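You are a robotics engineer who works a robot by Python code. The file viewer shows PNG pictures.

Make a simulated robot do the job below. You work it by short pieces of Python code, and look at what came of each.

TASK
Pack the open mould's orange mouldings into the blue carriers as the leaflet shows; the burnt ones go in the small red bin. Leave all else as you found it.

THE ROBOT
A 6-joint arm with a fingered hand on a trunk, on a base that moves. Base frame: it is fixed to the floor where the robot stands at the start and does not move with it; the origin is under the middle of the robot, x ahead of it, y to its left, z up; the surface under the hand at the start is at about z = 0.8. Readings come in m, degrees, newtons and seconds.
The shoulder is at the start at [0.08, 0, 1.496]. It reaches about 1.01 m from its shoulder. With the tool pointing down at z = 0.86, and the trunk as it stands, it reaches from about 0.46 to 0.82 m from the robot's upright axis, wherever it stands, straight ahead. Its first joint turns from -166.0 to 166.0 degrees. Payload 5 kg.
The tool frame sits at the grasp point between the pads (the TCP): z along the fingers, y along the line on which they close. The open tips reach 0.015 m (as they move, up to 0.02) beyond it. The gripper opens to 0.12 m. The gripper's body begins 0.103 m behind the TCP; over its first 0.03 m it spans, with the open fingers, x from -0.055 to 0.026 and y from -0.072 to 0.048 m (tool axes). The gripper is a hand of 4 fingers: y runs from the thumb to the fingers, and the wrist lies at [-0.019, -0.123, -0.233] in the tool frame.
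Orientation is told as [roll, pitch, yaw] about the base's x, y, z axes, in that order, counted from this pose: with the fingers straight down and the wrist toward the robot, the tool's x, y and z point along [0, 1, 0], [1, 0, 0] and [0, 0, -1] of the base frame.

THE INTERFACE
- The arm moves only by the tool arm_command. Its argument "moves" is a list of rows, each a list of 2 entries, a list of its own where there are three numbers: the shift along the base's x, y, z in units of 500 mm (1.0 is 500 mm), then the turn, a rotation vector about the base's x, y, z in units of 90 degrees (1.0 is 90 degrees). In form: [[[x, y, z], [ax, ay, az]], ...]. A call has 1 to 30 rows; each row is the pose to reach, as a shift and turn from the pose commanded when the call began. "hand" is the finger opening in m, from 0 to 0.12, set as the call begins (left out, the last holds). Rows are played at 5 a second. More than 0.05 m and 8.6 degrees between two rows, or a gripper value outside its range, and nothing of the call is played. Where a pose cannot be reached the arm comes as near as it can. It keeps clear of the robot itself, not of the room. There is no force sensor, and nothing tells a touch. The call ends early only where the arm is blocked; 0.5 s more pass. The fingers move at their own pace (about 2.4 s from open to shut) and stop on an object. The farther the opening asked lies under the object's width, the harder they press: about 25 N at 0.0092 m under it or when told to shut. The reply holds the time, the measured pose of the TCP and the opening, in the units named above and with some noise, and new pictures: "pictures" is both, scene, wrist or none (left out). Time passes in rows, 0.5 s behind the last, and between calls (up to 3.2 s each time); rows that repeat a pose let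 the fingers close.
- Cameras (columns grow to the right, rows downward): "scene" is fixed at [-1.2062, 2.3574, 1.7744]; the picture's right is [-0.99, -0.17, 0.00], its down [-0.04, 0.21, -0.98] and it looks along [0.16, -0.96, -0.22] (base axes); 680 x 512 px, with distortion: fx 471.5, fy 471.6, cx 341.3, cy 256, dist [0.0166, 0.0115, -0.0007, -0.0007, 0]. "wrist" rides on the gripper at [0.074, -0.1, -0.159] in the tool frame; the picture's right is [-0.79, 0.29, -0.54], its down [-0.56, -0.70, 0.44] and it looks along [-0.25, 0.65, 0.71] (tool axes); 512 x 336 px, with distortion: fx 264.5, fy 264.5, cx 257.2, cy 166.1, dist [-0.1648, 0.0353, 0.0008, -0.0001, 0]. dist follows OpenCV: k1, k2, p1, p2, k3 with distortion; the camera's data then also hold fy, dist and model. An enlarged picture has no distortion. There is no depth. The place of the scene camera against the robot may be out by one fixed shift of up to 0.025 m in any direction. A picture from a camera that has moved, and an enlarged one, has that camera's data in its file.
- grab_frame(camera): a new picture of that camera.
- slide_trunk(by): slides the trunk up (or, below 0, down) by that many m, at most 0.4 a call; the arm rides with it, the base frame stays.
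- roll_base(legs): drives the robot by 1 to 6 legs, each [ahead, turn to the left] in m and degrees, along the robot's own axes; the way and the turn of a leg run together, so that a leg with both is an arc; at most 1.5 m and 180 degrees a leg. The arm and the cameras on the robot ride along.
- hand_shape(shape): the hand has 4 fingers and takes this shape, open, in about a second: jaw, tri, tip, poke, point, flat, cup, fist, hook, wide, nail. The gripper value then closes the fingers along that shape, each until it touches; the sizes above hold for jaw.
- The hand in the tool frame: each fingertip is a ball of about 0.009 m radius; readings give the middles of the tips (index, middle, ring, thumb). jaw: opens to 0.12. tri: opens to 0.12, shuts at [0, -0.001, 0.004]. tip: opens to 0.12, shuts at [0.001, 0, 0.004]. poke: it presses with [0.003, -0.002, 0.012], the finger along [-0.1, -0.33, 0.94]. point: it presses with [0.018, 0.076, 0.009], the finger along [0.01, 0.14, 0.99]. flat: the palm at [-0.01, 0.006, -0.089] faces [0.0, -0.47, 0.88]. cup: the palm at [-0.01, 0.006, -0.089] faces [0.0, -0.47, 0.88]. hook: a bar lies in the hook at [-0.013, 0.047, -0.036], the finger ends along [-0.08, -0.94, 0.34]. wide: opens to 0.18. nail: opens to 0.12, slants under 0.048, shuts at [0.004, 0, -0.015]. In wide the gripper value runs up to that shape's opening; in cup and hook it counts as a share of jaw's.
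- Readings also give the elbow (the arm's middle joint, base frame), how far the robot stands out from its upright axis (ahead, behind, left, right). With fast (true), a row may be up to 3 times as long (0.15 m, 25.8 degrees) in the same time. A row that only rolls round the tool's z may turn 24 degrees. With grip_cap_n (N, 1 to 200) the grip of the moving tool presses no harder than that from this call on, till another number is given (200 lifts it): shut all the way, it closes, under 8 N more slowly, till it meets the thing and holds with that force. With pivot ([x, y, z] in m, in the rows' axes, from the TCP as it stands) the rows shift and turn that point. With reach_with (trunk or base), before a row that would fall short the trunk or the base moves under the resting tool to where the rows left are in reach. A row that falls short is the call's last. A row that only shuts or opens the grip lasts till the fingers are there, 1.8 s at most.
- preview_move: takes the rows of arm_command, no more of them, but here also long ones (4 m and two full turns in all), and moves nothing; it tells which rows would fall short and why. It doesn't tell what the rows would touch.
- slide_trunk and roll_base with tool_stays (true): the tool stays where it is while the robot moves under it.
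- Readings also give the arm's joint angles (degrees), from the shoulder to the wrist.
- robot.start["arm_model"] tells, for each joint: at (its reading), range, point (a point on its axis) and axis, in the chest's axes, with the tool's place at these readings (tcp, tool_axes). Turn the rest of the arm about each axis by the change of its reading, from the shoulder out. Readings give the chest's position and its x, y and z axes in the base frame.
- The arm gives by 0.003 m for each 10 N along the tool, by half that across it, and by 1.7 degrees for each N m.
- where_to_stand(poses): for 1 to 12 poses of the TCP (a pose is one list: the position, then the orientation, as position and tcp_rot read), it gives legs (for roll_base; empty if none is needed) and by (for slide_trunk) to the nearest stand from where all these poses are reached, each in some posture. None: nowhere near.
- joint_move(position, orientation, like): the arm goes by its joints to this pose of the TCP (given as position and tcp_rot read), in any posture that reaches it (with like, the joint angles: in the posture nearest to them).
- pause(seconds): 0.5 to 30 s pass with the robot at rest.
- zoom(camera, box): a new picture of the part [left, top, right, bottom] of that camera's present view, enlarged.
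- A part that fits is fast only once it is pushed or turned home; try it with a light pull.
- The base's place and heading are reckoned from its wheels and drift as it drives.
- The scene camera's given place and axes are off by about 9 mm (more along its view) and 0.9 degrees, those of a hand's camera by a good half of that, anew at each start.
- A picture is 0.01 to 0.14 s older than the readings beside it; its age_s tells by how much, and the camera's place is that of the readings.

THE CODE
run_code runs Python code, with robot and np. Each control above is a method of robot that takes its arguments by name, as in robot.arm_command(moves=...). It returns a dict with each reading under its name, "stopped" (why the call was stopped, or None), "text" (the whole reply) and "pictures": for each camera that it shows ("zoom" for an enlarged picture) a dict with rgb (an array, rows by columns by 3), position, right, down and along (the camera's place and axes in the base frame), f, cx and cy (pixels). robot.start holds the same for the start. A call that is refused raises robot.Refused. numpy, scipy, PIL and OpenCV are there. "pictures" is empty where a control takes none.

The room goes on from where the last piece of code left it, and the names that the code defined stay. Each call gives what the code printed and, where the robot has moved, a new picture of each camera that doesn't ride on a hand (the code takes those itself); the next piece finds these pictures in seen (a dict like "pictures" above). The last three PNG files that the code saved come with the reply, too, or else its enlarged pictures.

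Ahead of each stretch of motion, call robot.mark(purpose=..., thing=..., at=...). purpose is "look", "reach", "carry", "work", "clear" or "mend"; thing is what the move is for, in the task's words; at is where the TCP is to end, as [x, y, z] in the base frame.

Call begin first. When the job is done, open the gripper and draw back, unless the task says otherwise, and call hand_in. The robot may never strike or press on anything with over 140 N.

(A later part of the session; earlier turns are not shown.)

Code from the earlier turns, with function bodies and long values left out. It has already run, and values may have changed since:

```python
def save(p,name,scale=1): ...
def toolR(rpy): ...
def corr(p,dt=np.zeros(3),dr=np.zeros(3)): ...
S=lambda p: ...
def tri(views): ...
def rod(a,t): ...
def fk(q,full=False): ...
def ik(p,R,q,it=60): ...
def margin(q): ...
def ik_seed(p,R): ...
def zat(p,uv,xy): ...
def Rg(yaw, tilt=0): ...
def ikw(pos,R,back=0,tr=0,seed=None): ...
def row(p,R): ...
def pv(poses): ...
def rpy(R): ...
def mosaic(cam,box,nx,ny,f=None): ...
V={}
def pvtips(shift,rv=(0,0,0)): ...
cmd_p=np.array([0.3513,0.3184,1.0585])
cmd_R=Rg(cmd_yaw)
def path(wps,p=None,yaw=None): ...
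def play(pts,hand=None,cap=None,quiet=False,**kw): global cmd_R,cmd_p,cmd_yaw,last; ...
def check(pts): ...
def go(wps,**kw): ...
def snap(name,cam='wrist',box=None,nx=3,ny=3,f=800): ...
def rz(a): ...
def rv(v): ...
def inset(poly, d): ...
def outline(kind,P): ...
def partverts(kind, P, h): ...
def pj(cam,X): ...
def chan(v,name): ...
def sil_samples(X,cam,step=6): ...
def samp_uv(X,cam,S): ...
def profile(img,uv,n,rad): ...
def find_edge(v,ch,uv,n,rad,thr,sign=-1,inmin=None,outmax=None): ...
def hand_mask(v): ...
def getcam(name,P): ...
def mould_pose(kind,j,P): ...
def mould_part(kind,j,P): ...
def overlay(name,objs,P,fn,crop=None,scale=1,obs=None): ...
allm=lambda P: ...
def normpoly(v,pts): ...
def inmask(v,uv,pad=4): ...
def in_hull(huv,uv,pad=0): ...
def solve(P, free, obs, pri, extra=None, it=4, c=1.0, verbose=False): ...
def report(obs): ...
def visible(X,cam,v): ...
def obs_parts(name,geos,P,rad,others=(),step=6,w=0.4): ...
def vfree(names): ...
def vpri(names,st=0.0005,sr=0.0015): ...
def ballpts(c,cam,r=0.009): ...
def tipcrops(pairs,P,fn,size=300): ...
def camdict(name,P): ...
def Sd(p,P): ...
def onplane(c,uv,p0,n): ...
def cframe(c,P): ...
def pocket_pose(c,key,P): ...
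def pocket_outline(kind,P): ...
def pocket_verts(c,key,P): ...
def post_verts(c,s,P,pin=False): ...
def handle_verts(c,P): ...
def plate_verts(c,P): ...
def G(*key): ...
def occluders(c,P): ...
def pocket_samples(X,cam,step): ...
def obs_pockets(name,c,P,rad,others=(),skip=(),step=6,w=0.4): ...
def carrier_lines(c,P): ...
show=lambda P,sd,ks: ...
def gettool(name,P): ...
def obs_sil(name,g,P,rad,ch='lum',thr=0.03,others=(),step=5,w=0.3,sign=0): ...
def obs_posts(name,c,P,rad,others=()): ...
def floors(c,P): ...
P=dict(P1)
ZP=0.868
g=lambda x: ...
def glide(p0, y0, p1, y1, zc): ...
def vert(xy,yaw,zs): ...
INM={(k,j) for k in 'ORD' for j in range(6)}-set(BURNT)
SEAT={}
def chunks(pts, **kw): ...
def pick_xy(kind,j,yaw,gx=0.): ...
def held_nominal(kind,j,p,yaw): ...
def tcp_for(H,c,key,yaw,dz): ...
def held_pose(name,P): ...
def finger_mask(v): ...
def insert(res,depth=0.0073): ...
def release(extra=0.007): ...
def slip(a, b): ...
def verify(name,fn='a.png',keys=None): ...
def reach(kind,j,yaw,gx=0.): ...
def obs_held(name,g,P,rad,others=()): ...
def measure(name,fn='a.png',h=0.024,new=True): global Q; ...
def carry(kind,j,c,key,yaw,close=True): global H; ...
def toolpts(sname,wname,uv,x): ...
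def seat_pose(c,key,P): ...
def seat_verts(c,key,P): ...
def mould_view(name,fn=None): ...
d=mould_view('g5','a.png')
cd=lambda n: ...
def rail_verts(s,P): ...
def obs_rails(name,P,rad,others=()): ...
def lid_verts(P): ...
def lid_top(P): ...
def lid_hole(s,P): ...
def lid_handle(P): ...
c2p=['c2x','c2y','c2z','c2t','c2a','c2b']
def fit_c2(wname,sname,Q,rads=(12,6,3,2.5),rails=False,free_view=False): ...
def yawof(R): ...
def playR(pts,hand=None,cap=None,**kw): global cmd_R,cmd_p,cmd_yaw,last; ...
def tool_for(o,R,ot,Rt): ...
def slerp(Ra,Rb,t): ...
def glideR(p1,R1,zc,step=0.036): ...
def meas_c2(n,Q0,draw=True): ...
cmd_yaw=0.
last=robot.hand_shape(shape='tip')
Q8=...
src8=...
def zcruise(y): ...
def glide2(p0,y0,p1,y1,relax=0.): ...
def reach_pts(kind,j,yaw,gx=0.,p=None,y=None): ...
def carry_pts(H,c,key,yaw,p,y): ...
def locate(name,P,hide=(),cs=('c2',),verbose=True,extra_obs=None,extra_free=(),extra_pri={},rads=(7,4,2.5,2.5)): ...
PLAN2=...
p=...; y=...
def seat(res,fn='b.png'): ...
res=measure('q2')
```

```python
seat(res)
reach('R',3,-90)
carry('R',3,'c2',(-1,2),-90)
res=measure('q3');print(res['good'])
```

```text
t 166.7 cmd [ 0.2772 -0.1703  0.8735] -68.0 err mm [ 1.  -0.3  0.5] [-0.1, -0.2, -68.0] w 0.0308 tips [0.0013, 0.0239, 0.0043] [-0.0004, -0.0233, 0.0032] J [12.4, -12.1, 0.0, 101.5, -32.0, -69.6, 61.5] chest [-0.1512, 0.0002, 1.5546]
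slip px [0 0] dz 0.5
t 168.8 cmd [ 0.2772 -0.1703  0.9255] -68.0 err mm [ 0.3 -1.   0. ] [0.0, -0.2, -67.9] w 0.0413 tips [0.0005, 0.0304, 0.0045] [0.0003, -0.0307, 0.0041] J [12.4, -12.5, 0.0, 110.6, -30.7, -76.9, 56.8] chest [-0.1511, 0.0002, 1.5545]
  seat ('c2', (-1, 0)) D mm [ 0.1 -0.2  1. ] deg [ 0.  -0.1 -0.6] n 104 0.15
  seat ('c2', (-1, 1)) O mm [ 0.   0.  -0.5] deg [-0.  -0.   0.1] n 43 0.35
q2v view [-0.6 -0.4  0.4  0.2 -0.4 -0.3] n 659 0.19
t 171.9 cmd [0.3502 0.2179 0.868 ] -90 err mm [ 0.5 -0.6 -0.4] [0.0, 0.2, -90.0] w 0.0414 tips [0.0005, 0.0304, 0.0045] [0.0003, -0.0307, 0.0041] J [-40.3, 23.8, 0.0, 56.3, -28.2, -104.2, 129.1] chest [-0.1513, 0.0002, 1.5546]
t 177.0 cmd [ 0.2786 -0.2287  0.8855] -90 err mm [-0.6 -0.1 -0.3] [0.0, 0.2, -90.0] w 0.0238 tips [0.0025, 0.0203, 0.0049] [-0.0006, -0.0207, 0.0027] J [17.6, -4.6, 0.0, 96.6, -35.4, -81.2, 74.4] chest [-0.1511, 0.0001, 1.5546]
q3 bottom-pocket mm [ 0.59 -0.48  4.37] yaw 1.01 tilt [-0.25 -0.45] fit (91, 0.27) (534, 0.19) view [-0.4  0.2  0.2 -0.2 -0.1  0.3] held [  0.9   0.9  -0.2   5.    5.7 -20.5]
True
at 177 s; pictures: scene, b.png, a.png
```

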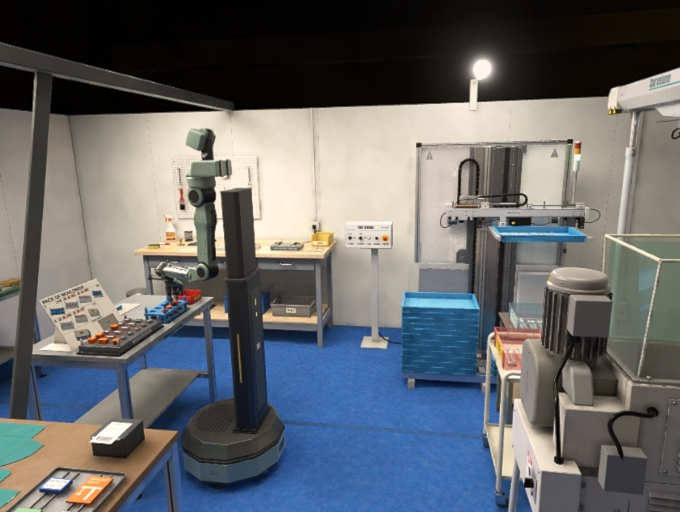

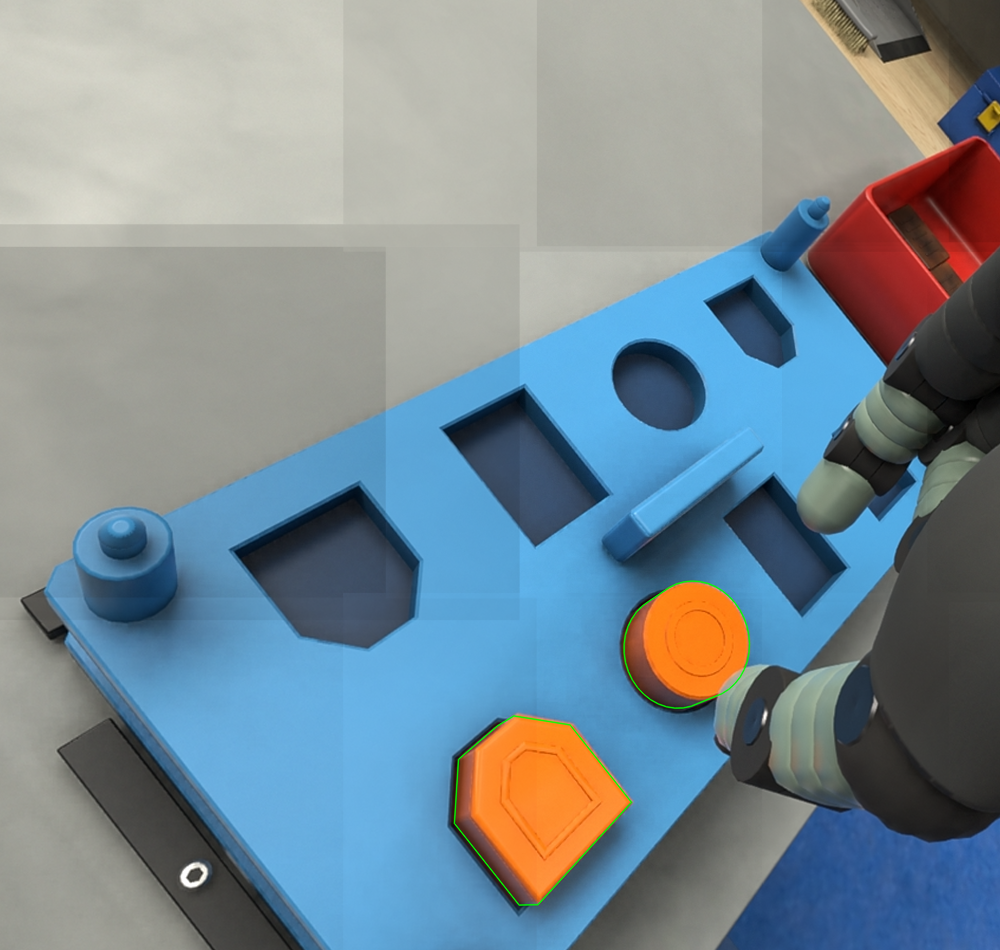

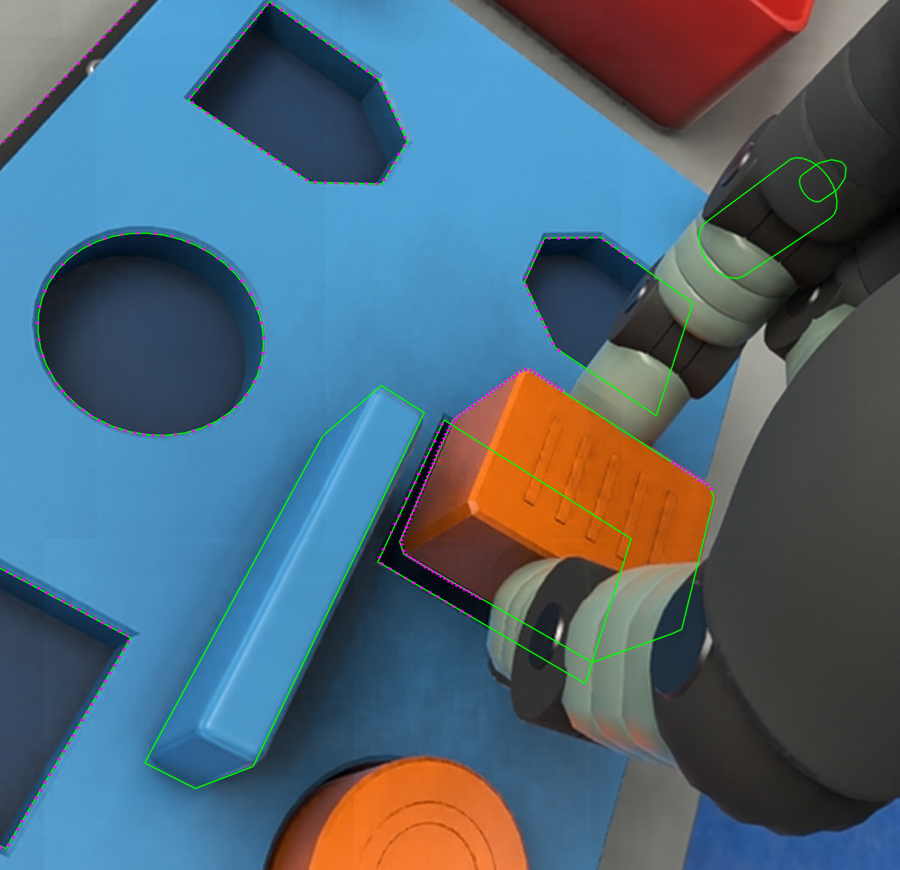

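```python
res['dyaw']-=0.7
seat(res)
reach('D',2,-90,0.0015)
carry('D',2,'c2',(-1,3),-90)
res=measure('q4');print(res['good'])
snap('sq4','scene',[155,283,200,317],1,1,6000); save(V['sq4'],'c.png',2)
```

```text
t 178.1 cmd [ 0.278  -0.2282  0.8735] -90.31 err mm [-0.6  0.3  0.4] [-0.1, 0.1, -90.4] w 0.0238 tips [0.0025, 0.0203, 0.0049] [-0.0006, -0.0207, 0.0027] J [17.4, -4.4, 0.0, 94.3, -35.7, -79.9, 76.1] chest [-0.151, 0.0001, 1.5546]
slip px [0 0] dz 0.4
t 180.2 cmd [ 0.278  -0.2282  0.9255] -90.31 err mm [-0.1  0.1 -0.3] [-0.1, 0.1, -90.4] w 0.035 tips [0.0011, 0.0262, 0.0049] [0.0008, -0.0269, 0.0029] J [17.4, -4.7, 0.0, 103.3, -35.1, -86.9, 71.1] chest [-0.1512, 0.0001, 1.5545]
  seat ('c2', (-1, 1)) O mm [0.  0.2 0.5] deg [0. 0. 0.] n 84 0.16
  seat ('c2', (-1, 2)) R mm [-0.4  0.3 -0.5] deg [0.  0.1 0. ] n 55 0.14
q3v view [-0.7  0.7 -0.  -0.2 -0.4  0.4] n 563 0.23
t 183.3 cmd [0.4197 0.1578 0.868 ] -90 err mm [-0.2 -0.6  0.3] [-0.1, -0.2, -90.0] w 0.0391 tips [-0.0002, 0.0295, 0.005] [-0.0005, -0.0303, 0.0028] J [-30.9, 28.3, 0.0, 48.7, -31.5, -97.1, 122.5] chest [-0.1512, 0.0002, 1.5546]
t 188.3 cmd [ 0.2802 -0.2867  0.8855] -90 err mm [-0.3  1.3 -0.5] [-0.2, -0.1, -90.0] w 0.0245 tips [0.0026, 0.0203, 0.0044] [0.001, -0.0234, 0.0031] J [25.9, -1.3, 0.0, 93.1, -34.0, -76.2, 67.7] chest [-0.1512, -0.0001, 1.5546]
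q4 bottom-pocket mm [0.47 0.53 4.21] yaw 1.06 tilt [-0.28  0.12] fit (85, 0.24) (410, 0.14) view [-0.4  0.6  0.3  0.1  0.2  1.2] held [  0.7   0.    0.1   0.    4.7 -22.2]
True
at 188 s; pictures: scene, b.png, a.png, c.png
```

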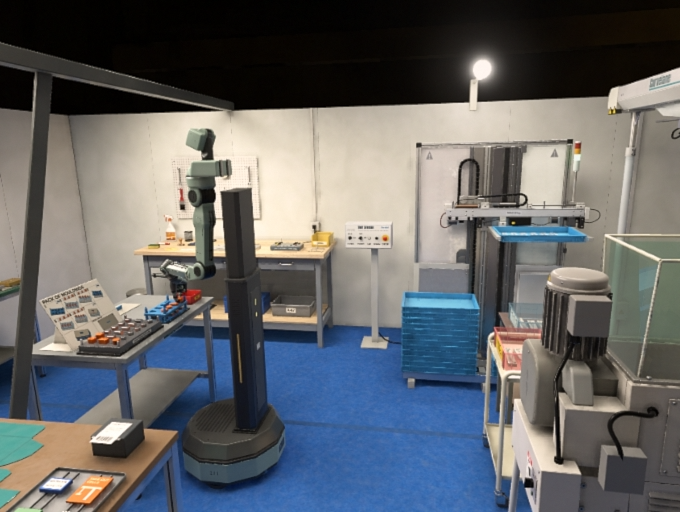

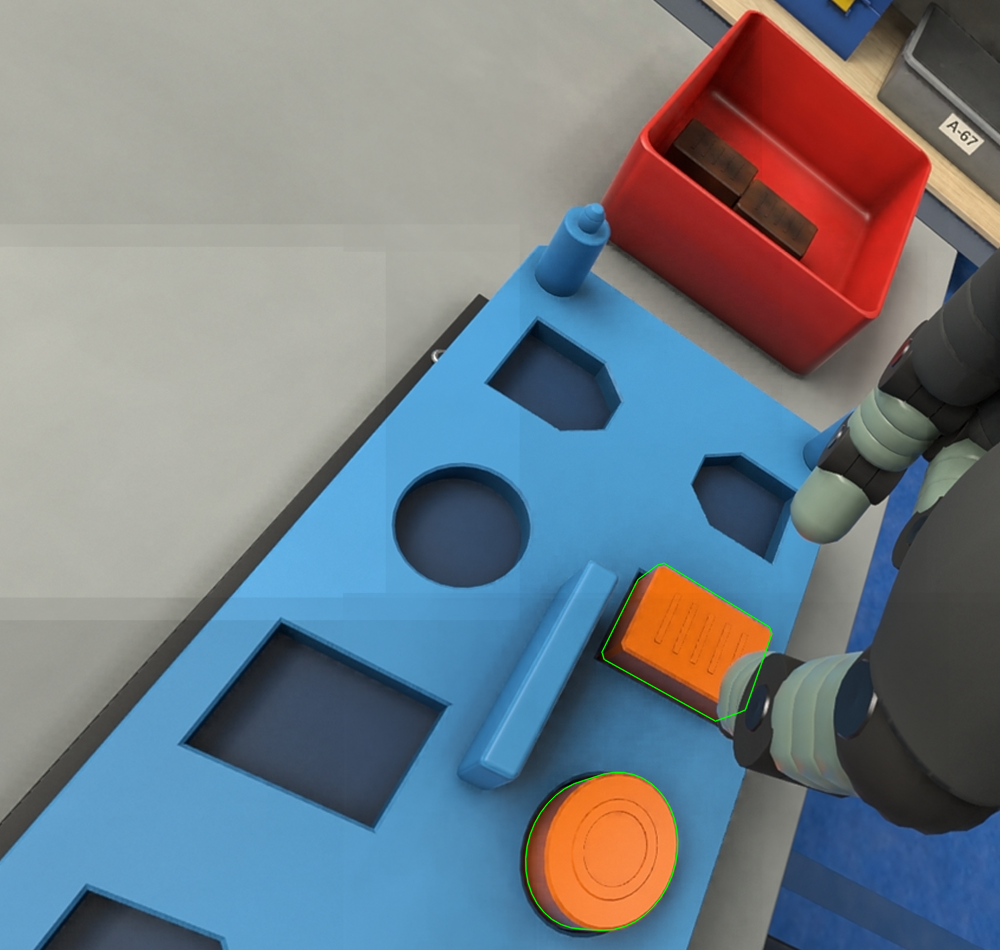

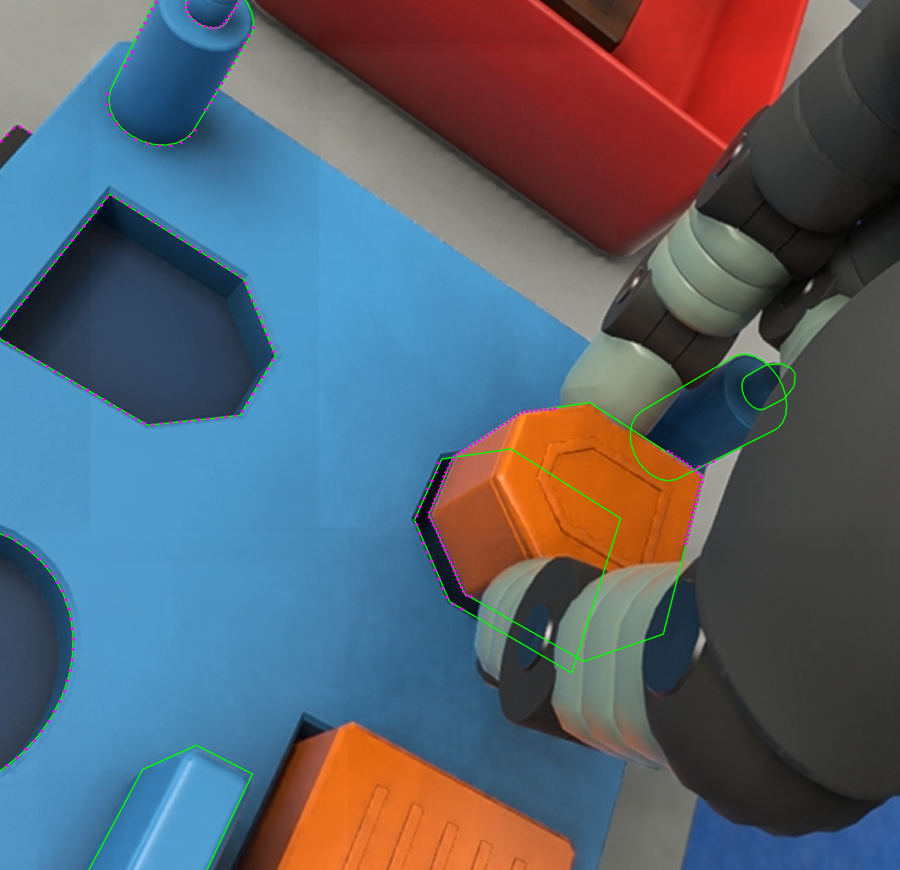

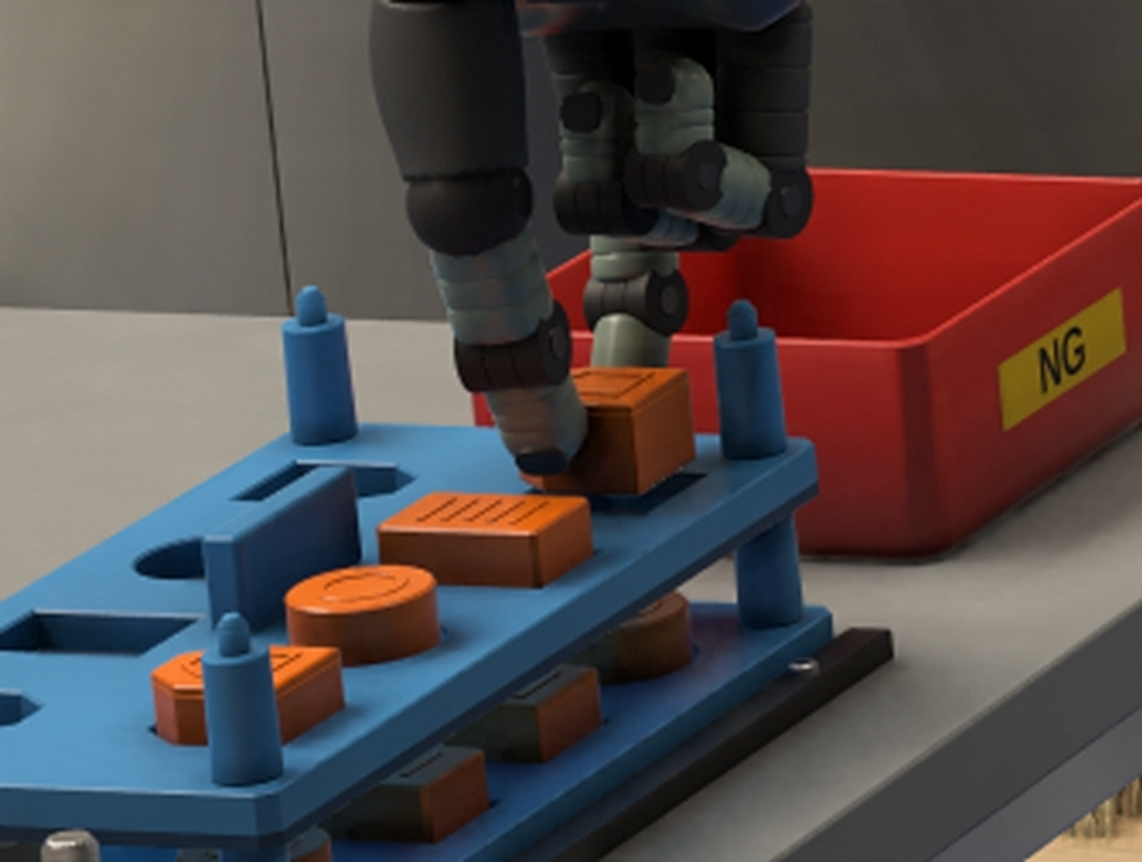

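```python
def seat(res,fn='b.png',depth=0.0076):
    n=res['name']; insert(res,depth)
    v=snap(n+'b',box=[60,20,400,336]); s=slip(n,n+'b'); dz=last['position'][2]-cmd_p[2]
    print('slip px',s,'dz',round(dz*1000,1))
    if np.abs(s).max()>3 or dz>0.003:
        overlay(n+'b',[],P,fn,crop=(300,300,1100,1000)); raise RuntimeError('not in')
    release()
    return verify(n+'v',fn)
res['dyaw']-=0.5
seat(res,depth=0.0062)
snap('sq4v','scene',[140,288,195,329],1,1,6000)
overlay('sq4v',[(seat_verts(*ck,P),True) for ck in SEAT],P,'a.png',scale=1.8)
```

```text
t 189.6 cmd [ 0.2797 -0.2872  0.8751] -90.56 err mm [ 1.1 -0.3 -1.1] [-0.1, -0.2, -90.5] w 0.0245 tips [0.0026, 0.0203, 0.0044] [0.001, -0.0234, 0.0031] J [25.9, -1.0, 0.0, 91.0, -34.4, -74.9, 69.2] chest [-0.1511, 0.0001, 1.5545]
slip px [-1 -1] dz -1.1
t 191.9 cmd [ 0.2797 -0.2872  0.9271] -90.56 err mm [0.4 0.1 0.8] [-0.1, -0.2, -90.5] w 0.0357 tips [0.0009, 0.029, 0.0052] [-0.0004, -0.0281, 0.004] J [25.9, -1.4, 0.0, 100.2, -33.4, -82.2, 64.2] chest [-0.1512, 0.0001, 1.5545]
  seat ('c2', (-1, 2)) R mm [-0.3  0.5  0.2] deg [0.  0.1 0. ] n 98 0.16
  seat ('c2', (-1, 3)) D mm [ 0.2 -0.2  0.3] deg [-0.  -0.1 -0.4] n 54 0.23
q4v view [-0.2  0.8  0.9  0.4 -0.8  0.5] n 491 0.26
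at 192 s; pictures: scene, b.png, a.png
```

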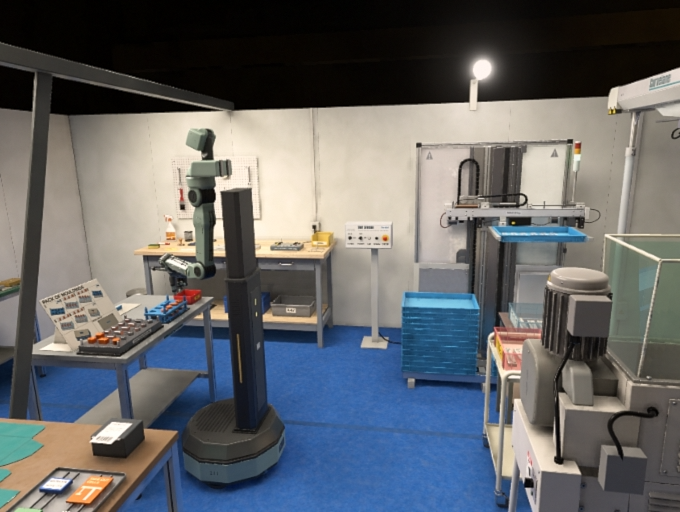

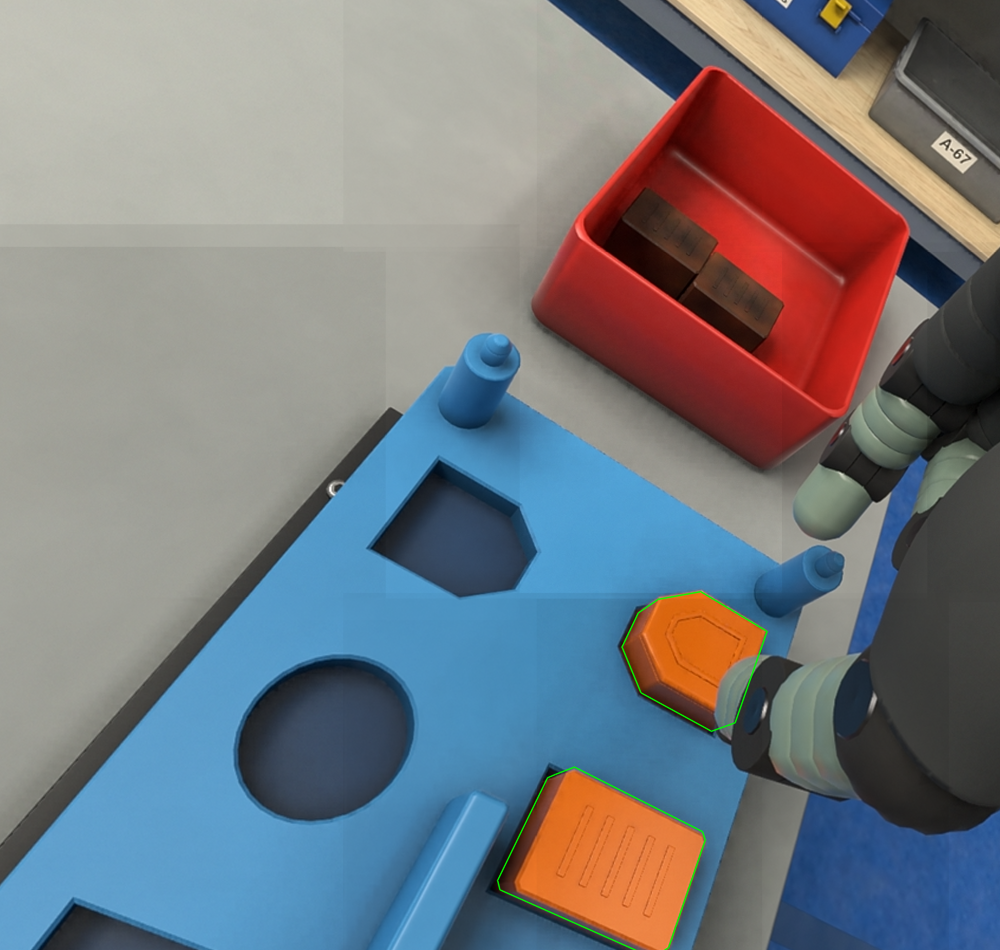

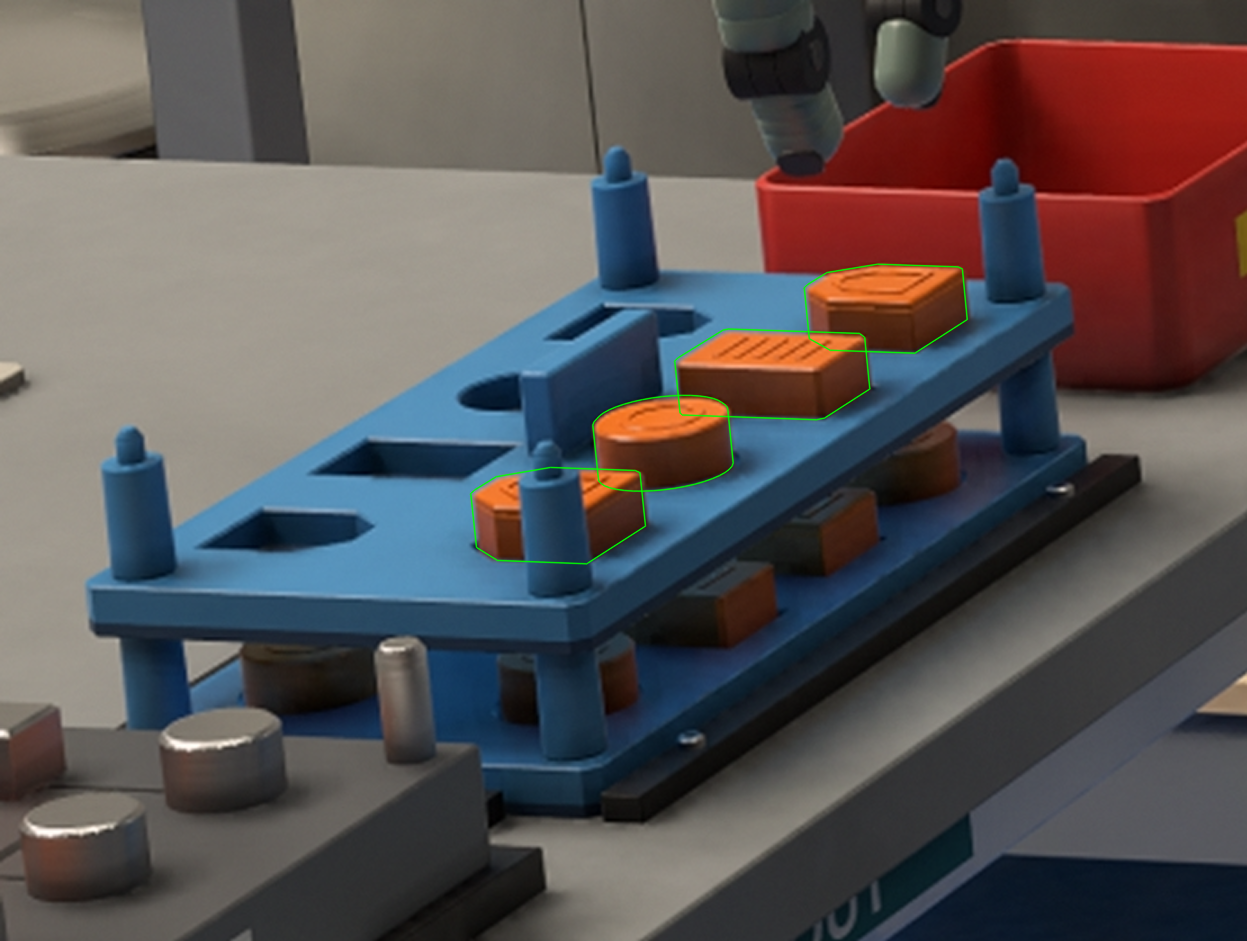

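```python
reach('D',4,90,0.0)
d=mould_view('g6'); assert np.abs(d[:2]).max()<0.002
carry('D',4,'c2',(1,0),-90)
res=measure('q5');print(res['good'])
```

```text
would fall short: row 22, 23, 24, 25 (row 22: the arm is stretched; short by 0.008 m and 177.0 degrees; another posture of the arm reaches the last pose; with reach_with the robot looks for a place from which the rows are in reach)
fingertips at the last pose, as now bent (base frame): [[0.42, 0.306, 0.863], [0.432, 0.274, 0.924], [0.453, 0.27, 0.933], [0.42, 0.25, 0.864]]
Traceback (most recent call last):
  File "code69", line 2, in <module>
    reach('D',4,90,0.0)
    ~~~~~^^^^^^^^^^^^^^
  File "code38", line 5, in reach
    chunks(pts,**({} if abs(now-OPEN[kind])<0.0028 else dict(hand=OPEN[kind])))
    ~~~~~~^^^^^^^^^^^^^^^^^^^^^^^^^^^^^^^^^^^^^^^^^^^^^^^^^^^^^^^^^^^^^^^^^^^^^
  File "code17", line 29, in check
    if 'every row is in reach' not in t: print(t); raise RuntimeError('out of reach')
                                                   ^^^^^^^^^^^^^^^^^^^^^^^^^^^^^^^^^^
RuntimeError: out of reach
at 192 s; pictures: scene
```

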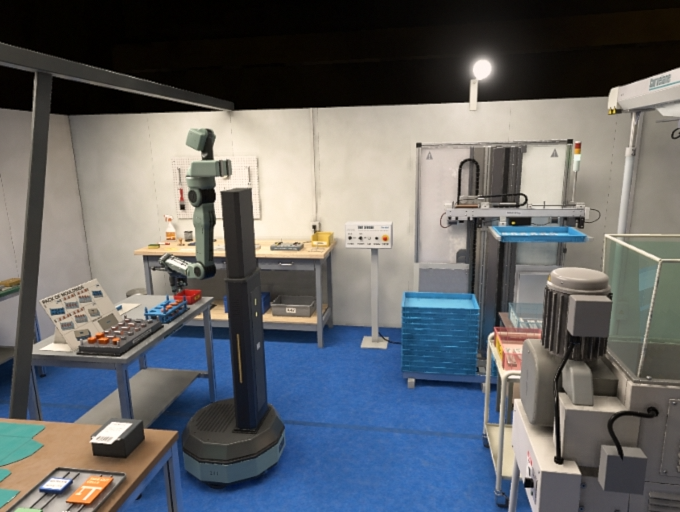

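```python
def rowy(p,y): return [((np.array(p)-cmd_p)/0.5).tolist(),[0.,0.,(y-cmd_yaw)/90]]
assert np.allclose(cmd_R,Rg(cmd_yaw),atol=1e-6)
def check(pts):
    t=robot.preview_move(moves=[rowy(p,y) for p,y in pts])['text']
    if 'every row is in reach' not in t: print(t); raise RuntimeError('out of reach')
def play(pts,hand=None,cap=None,quiet=False,**kw):
    global cmd_p,cmd_yaw,cmd_R,last
    assert len(pts)<=30 and np.allclose(cmd_R,Rg(cmd_yaw),atol=1e-6)
    a=dict(moves=[rowy(p,y) for p,y in pts],**kw)
    if hand is not None: a['hand']=hand
    if cap is not None: a['grip_cap_n']=cap
    r=robot.arm_command(**a)
    cmd_p,cmd_yaw=pts[-1][0].copy(),pts[-1][1]; cmd_R=Rg(cmd_yaw); last=r
    if not quiet or r['stopped']:
        print('t',r['time_s'],'cmd',cmd_p,round(cmd_yaw,2),'err mm',np.round((np.array(r['position'])-cmd_p)*1000,1),r['tcp_rot'],'w',r['width'],'tips',r['fingertips'][0],r['fingertips'][3],'J',r['joint angles'])
    if r['stopped']: print('STOPPED',r['stopped'],r['text']); raise RuntimeError('stopped')
    return r
reach('D',4,90,0.0)
d=mould_view('g6','b.png'); assert np.abs(d[:2]).max()<0.002
carry('D',4,'c2',(1,0),-90)
res=measure('q5');print(res['good'])
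```

```text
t 197.3 cmd [0.4199 0.2782 0.868 ] 90 err mm [ 0.4  0.8 -0.2] [0.0, 0.1, 90.0] w 0.0378 tips [0.0002, 0.0296, 0.0056] [-0.0009, -0.0301, 0.0041] J [-17.1, 25.1, 0.0, 54.2, 37.4, -71.2, -82.9]
g6 view [ 0.9  0.3 -0.  -0.7 -0.3 -0. ] n 263
t 204.5 cmd [ 0.3503 -0.1125  0.8855] -90 err mm [ 1.9 -0.7  1.3] [0.2, -0.1, -90.0] w 0.0257 tips [0.0013, 0.0198, 0.0046] [0.0005, -0.0229, 0.0025] J [-1.7, 3.3, 0.0, 87.9, -37.2, -91.8, 90.7]
q5 bottom-pocket mm [ 1.68 -0.22  4.84] yaw 0.59 tilt [-0.32  0.26] fit (99, 0.34) (479, 0.47) view [ 0.5 -0.1  0.7  0.   0.2 -0.5] held [  1.1   0.   -0.1  -1.1   2.  -14.3]
False
at 205 s; pictures: scene, b.png, a.png
```

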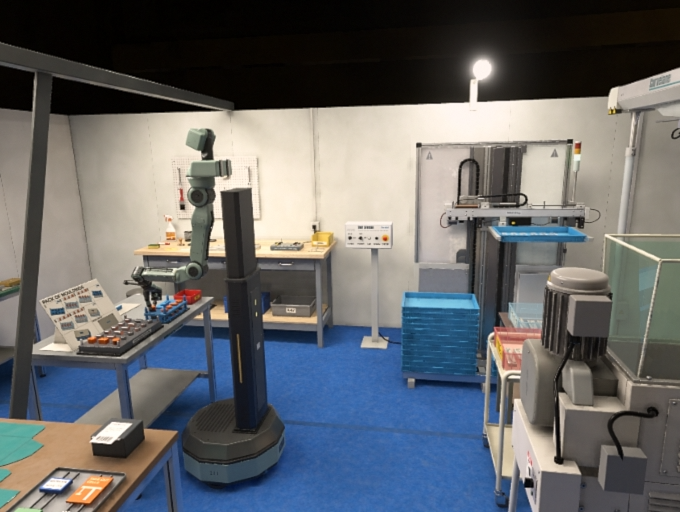

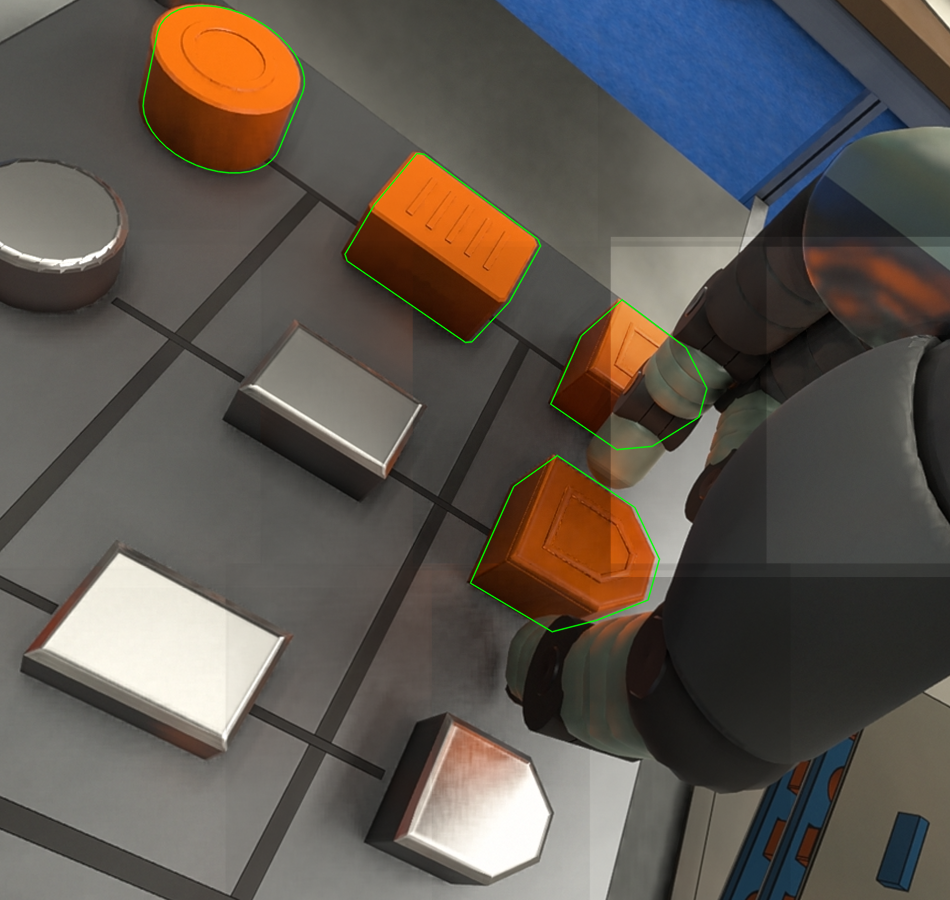

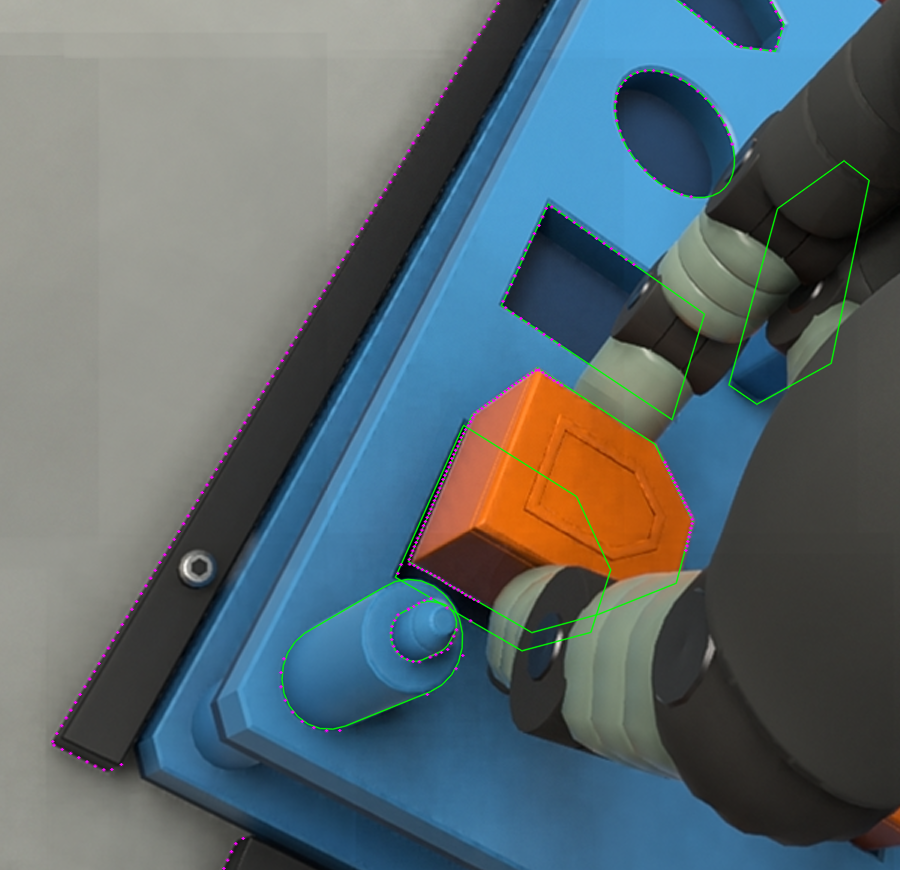

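```python
RW=0.03
def locate(name,P,hide=(),cs=('c2',),verbose=True,extra_obs=None,extra_free=(),extra_pri={},rads=(7,4,2.5,2.5)):
    Q=dict(P); pr={**vpri([name],0.0008,0.002),**extra_pri}
    for rad in rads:
        oth=[seat_verts(c,k,Q) for c,k in SEAT]+[h(Q) for h in hide]+[mould_part(k,j,Q) for k,j in INM]
        obs=obs_pockets(name,'c2',Q,rad,others=oth,skip=[k for cc,k in SEAT])
        obs+=obs_posts(name,'c2',Q,rad,others=oth)
        rl=[dict(o,w=RW) for o in obs_rails(name,Q,min(rad,5),others=oth+[plate_verts('c2',Q)]+occluders('c2',Q))]
        if extra_obs: obs+=extra_obs(Q,rad)
        Q,sd=solve(Q,vfree([name])+list(extra_free),obs+rl,pr,c=min(2,rad/3),it=2)
    if rl: print('   rails mean px',[round(float(np.median(o['r'])),2) for o in rl])
    return Q,sd,obs
res=measure('q5',new=False);print(res['good'])
```

```text
rails mean px [-0.71, -0.68, -1.21]
q5 bottom-pocket mm [ 1.61 -0.28  4.75] yaw 0.6 tilt [-0.3   0.27] fit (99, 0.34) (277, 0.31) view [ 0.4 -0.1  0.6 -0.3  0.5 -0.4] held [  1.1   0.   -0.1  -1.1   2.  -14.3]
True
at 205 s; pictures: a.png
```

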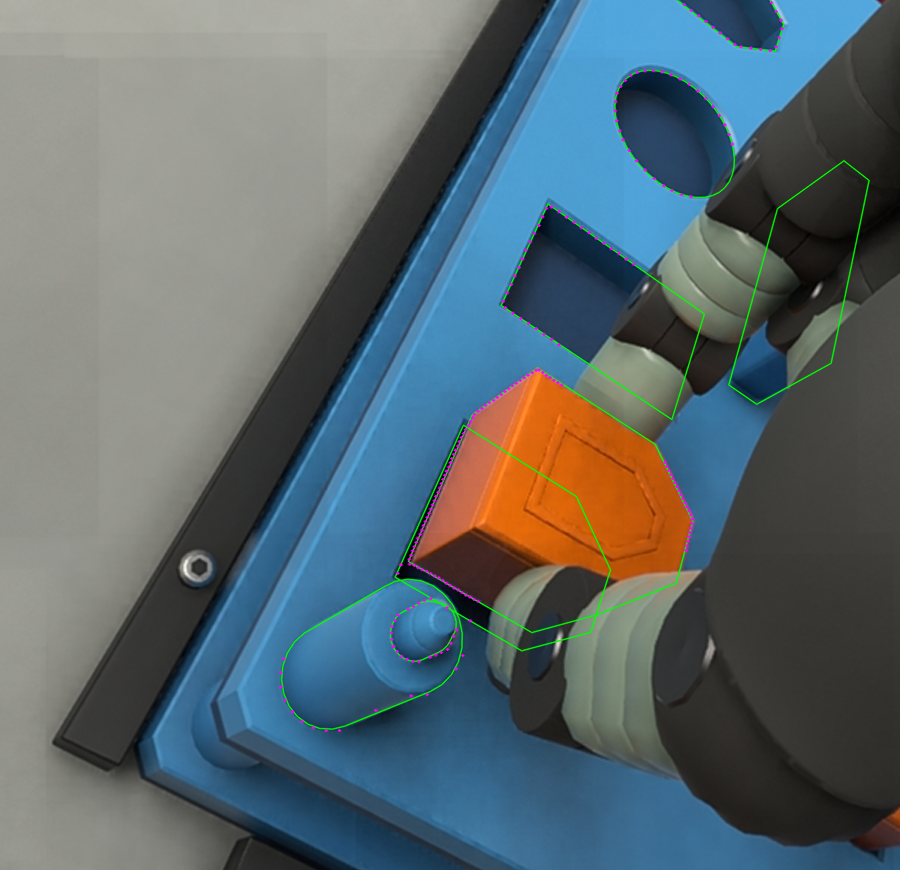

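```python
res['dyaw']-=0.4
seat(res)
reach('R',5,90)
d=mould_view('g7'); assert np.abs(d[:2]).max()<0.002
carry('R',5,'c2',(1,1),-90)
res=measure('q6');print(res['good'])
```

```text
t 205.8 cmd [ 0.3487 -0.1122  0.8731] -90.2 err mm [-0.  -0.6  1.1] [0.2, -0.1, -90.0] w 0.0255 tips [0.0013, 0.0198, 0.0046] [0.0008, -0.0237, 0.0029] J [-1.8, 3.2, 0.0, 85.9, -37.2, -90.1, 92.0]
slip px [-1 -1] dz 1.1
t 207.9 cmd [ 0.3487 -0.1122  0.9251] -90.2 err mm [ 0.5  0.  -0.6] [0.2, -0.1, -90.0] w 0.0368 tips [0.0008, 0.0287, 0.0046] [0.0007, -0.0287, 0.0025] J [-1.8, 2.7, 0.0, 95.1, -37.5, -97.0, 86.8]
   rails mean px [-0.16, -0.98, -0.58]
  seat ('c2', (1, 0)) D mm [-0.3  0.2 -0.9] deg [0.  0.1 0.2] n 52 0.24
q5v view [-0.4  0.2  0.1 -0.5 -0.  -0.2] n 286 0.26
t 213.3 cmd [0.352  0.3383 0.868 ] 90 err mm [ 1.3  0.8 -0.3] [-0.1, 0.0, 90.1] w 0.0389 tips [-0.0002, 0.0293, 0.0052] [-0.0012, -0.0296, 0.0024] J [-26.2, 17.7, 0.0, 65.8, 35.3, -69.3, -72.8]
g7 view [ 1.2  0.4  1.1 -0.2 -0.1  0.6] n 133
t 220.5 cmd [ 0.3504 -0.1705  0.8855] -90 err mm [ 1.6 -1.5 -0.8] [-0.1, -0.2, -90.1] w 0.0229 tips [0.0016, 0.0183, 0.0046] [0.0, -0.0222, 0.0028] J [6.4, 3.8, 0.0, 87.1, -37.0, -86.9, 84.2]
   rails mean px [-0.81]
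q6 bottom-pocket mm [2.26 0.48 4.31] yaw 0.22 tilt [0.16 0.11] fit (94, 0.15) (168, 0.29) view [ 0.7 -0.   0.3 -0.7  0.2 -0.5] held [ 1.7 -0.6 -0.1  3.4 -2.3 -7.1]
True
at 221 s; pictures: scene, b.png, a.png
```

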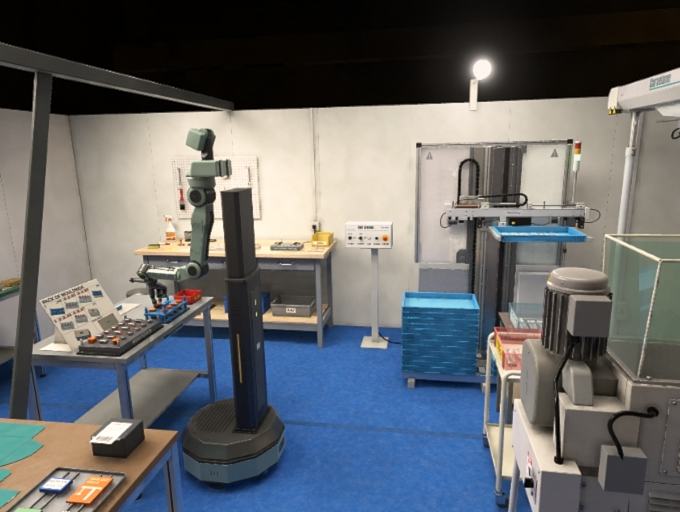

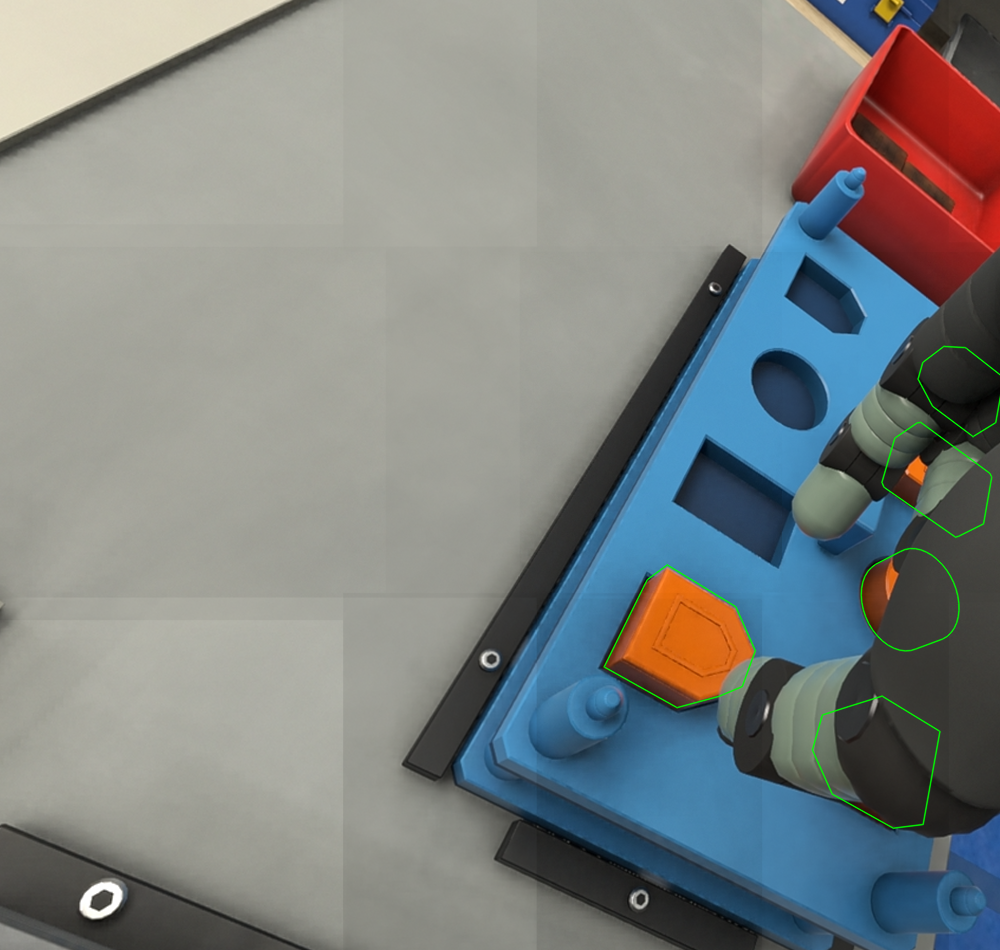

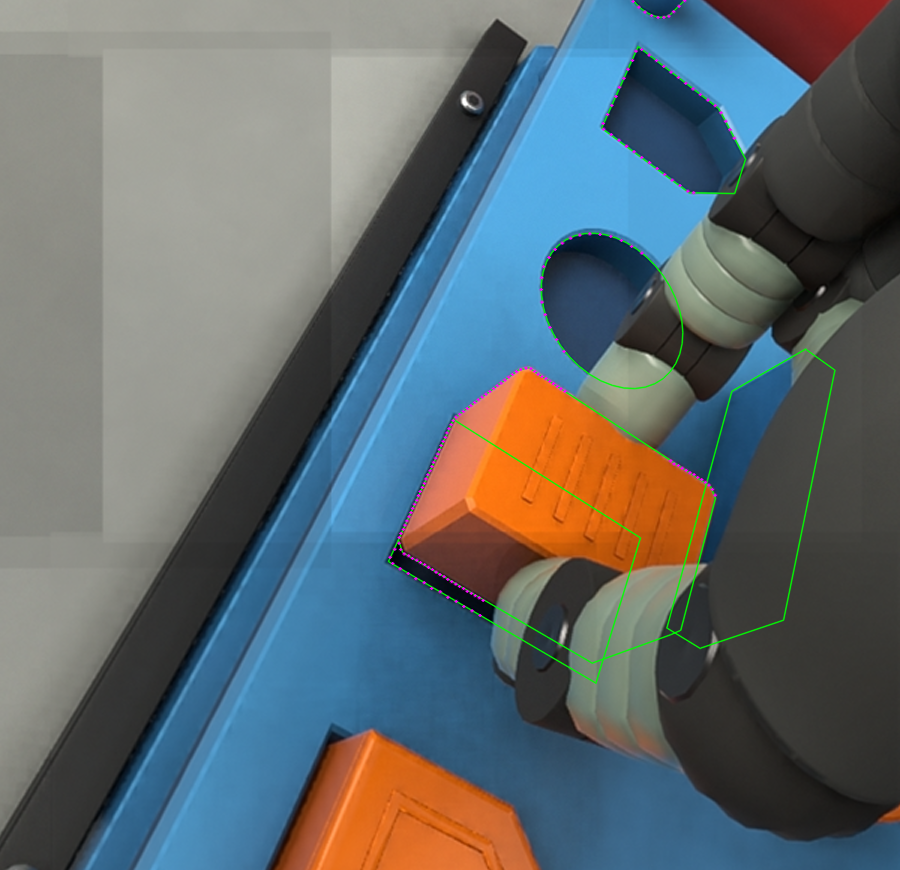

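```python
res['dyaw']-=0.6
seat(res)
reach('D',5,90,-0.0005)
d=mould_view('g8'); assert np.abs(d[:2]).max()<0.002
carry('D',5,'c2',(1,3),-90)
res=measure('q7');print(res['good'])
```

```text
t 221.7 cmd [ 0.3482 -0.171   0.8736] -89.62 err mm [ 1.  -0.6 -0.5] [0.0, -0.1, -89.5] w 0.0229 tips [0.0016, 0.0183, 0.0046] [0.0, -0.0222, 0.0028] J [6.6, 3.5, 0.0, 85.6, -37.1, -84.9, 84.9]
slip px [0 0] dz -0.5
t 224.0 cmd [ 0.3482 -0.171   0.9256] -89.62 err mm [-0.1  0.7  0. ] [0.1, -0.1, -89.5] w 0.0338 tips [0.001, 0.0264, 0.005] [-0.0004, -0.0277, 0.0031] J [6.5, 3.0, 0.0, 94.9, -36.9, -92.0, 79.7]
   rails mean px [-1.21]
  seat ('c2', (-1, 0)) D mm [ 0.2 -0.5  0.2] deg [-0.  -0.1 -0.2] n 53 0.2
  seat ('c2', (1, 0)) D mm [-0.2  0.6  0.1] deg [ 0.  -0.1 -0.2] n 96 0.19
  seat ('c2', (1, 1)) R mm [-0.4  0.3  0.1] deg [-0.   0.1  0.3] n 55 0.15
q6v view [-0.4  0.8  0.2 -0.3  0.1  0.7] n 189 0.25
t 229.2 cmd [0.4195 0.3382 0.868 ] 90 err mm [ 0.5  1.4 -0.5] [0.2, -0.1, 90.0] w 0.0415 tips [0.0003, 0.0292, 0.0047] [-0.0003, -0.0298, 0.003] J [-23.0, 29.4, 0.0, 46.9, 37.8, -65.4, -79.9]
g8 view [-0.1  0.4  0.1 -0.1 -1.1  1.1] n 157
t 236.5 cmd [ 0.3512 -0.2865  0.8855] -90 err mm [ 1.   1.  -0.3] [0.2, 0.1, -89.8] w 0.0288 tips [0.0006, 0.0219, 0.0033] [-0.0009, -0.022, 0.0024] J [21.9, 7.8, 0.0, 82.2, -34.8, -76.7, 72.0]
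   rails mean px [-0.53]
q7 bottom-pocket mm [ 0.17 -0.21  3.45] yaw 0.51 tilt [ 0.36 -0.25] fit (95, 0.18) (158, 0.26) view [-0.1  0.9 -0.7 -0.  -0.1  0.1] held [ 0.5  1.2 -0.1  3.1 -9.7 -8.8]
True
at 237 s; pictures: scene, b.png, a.png
```

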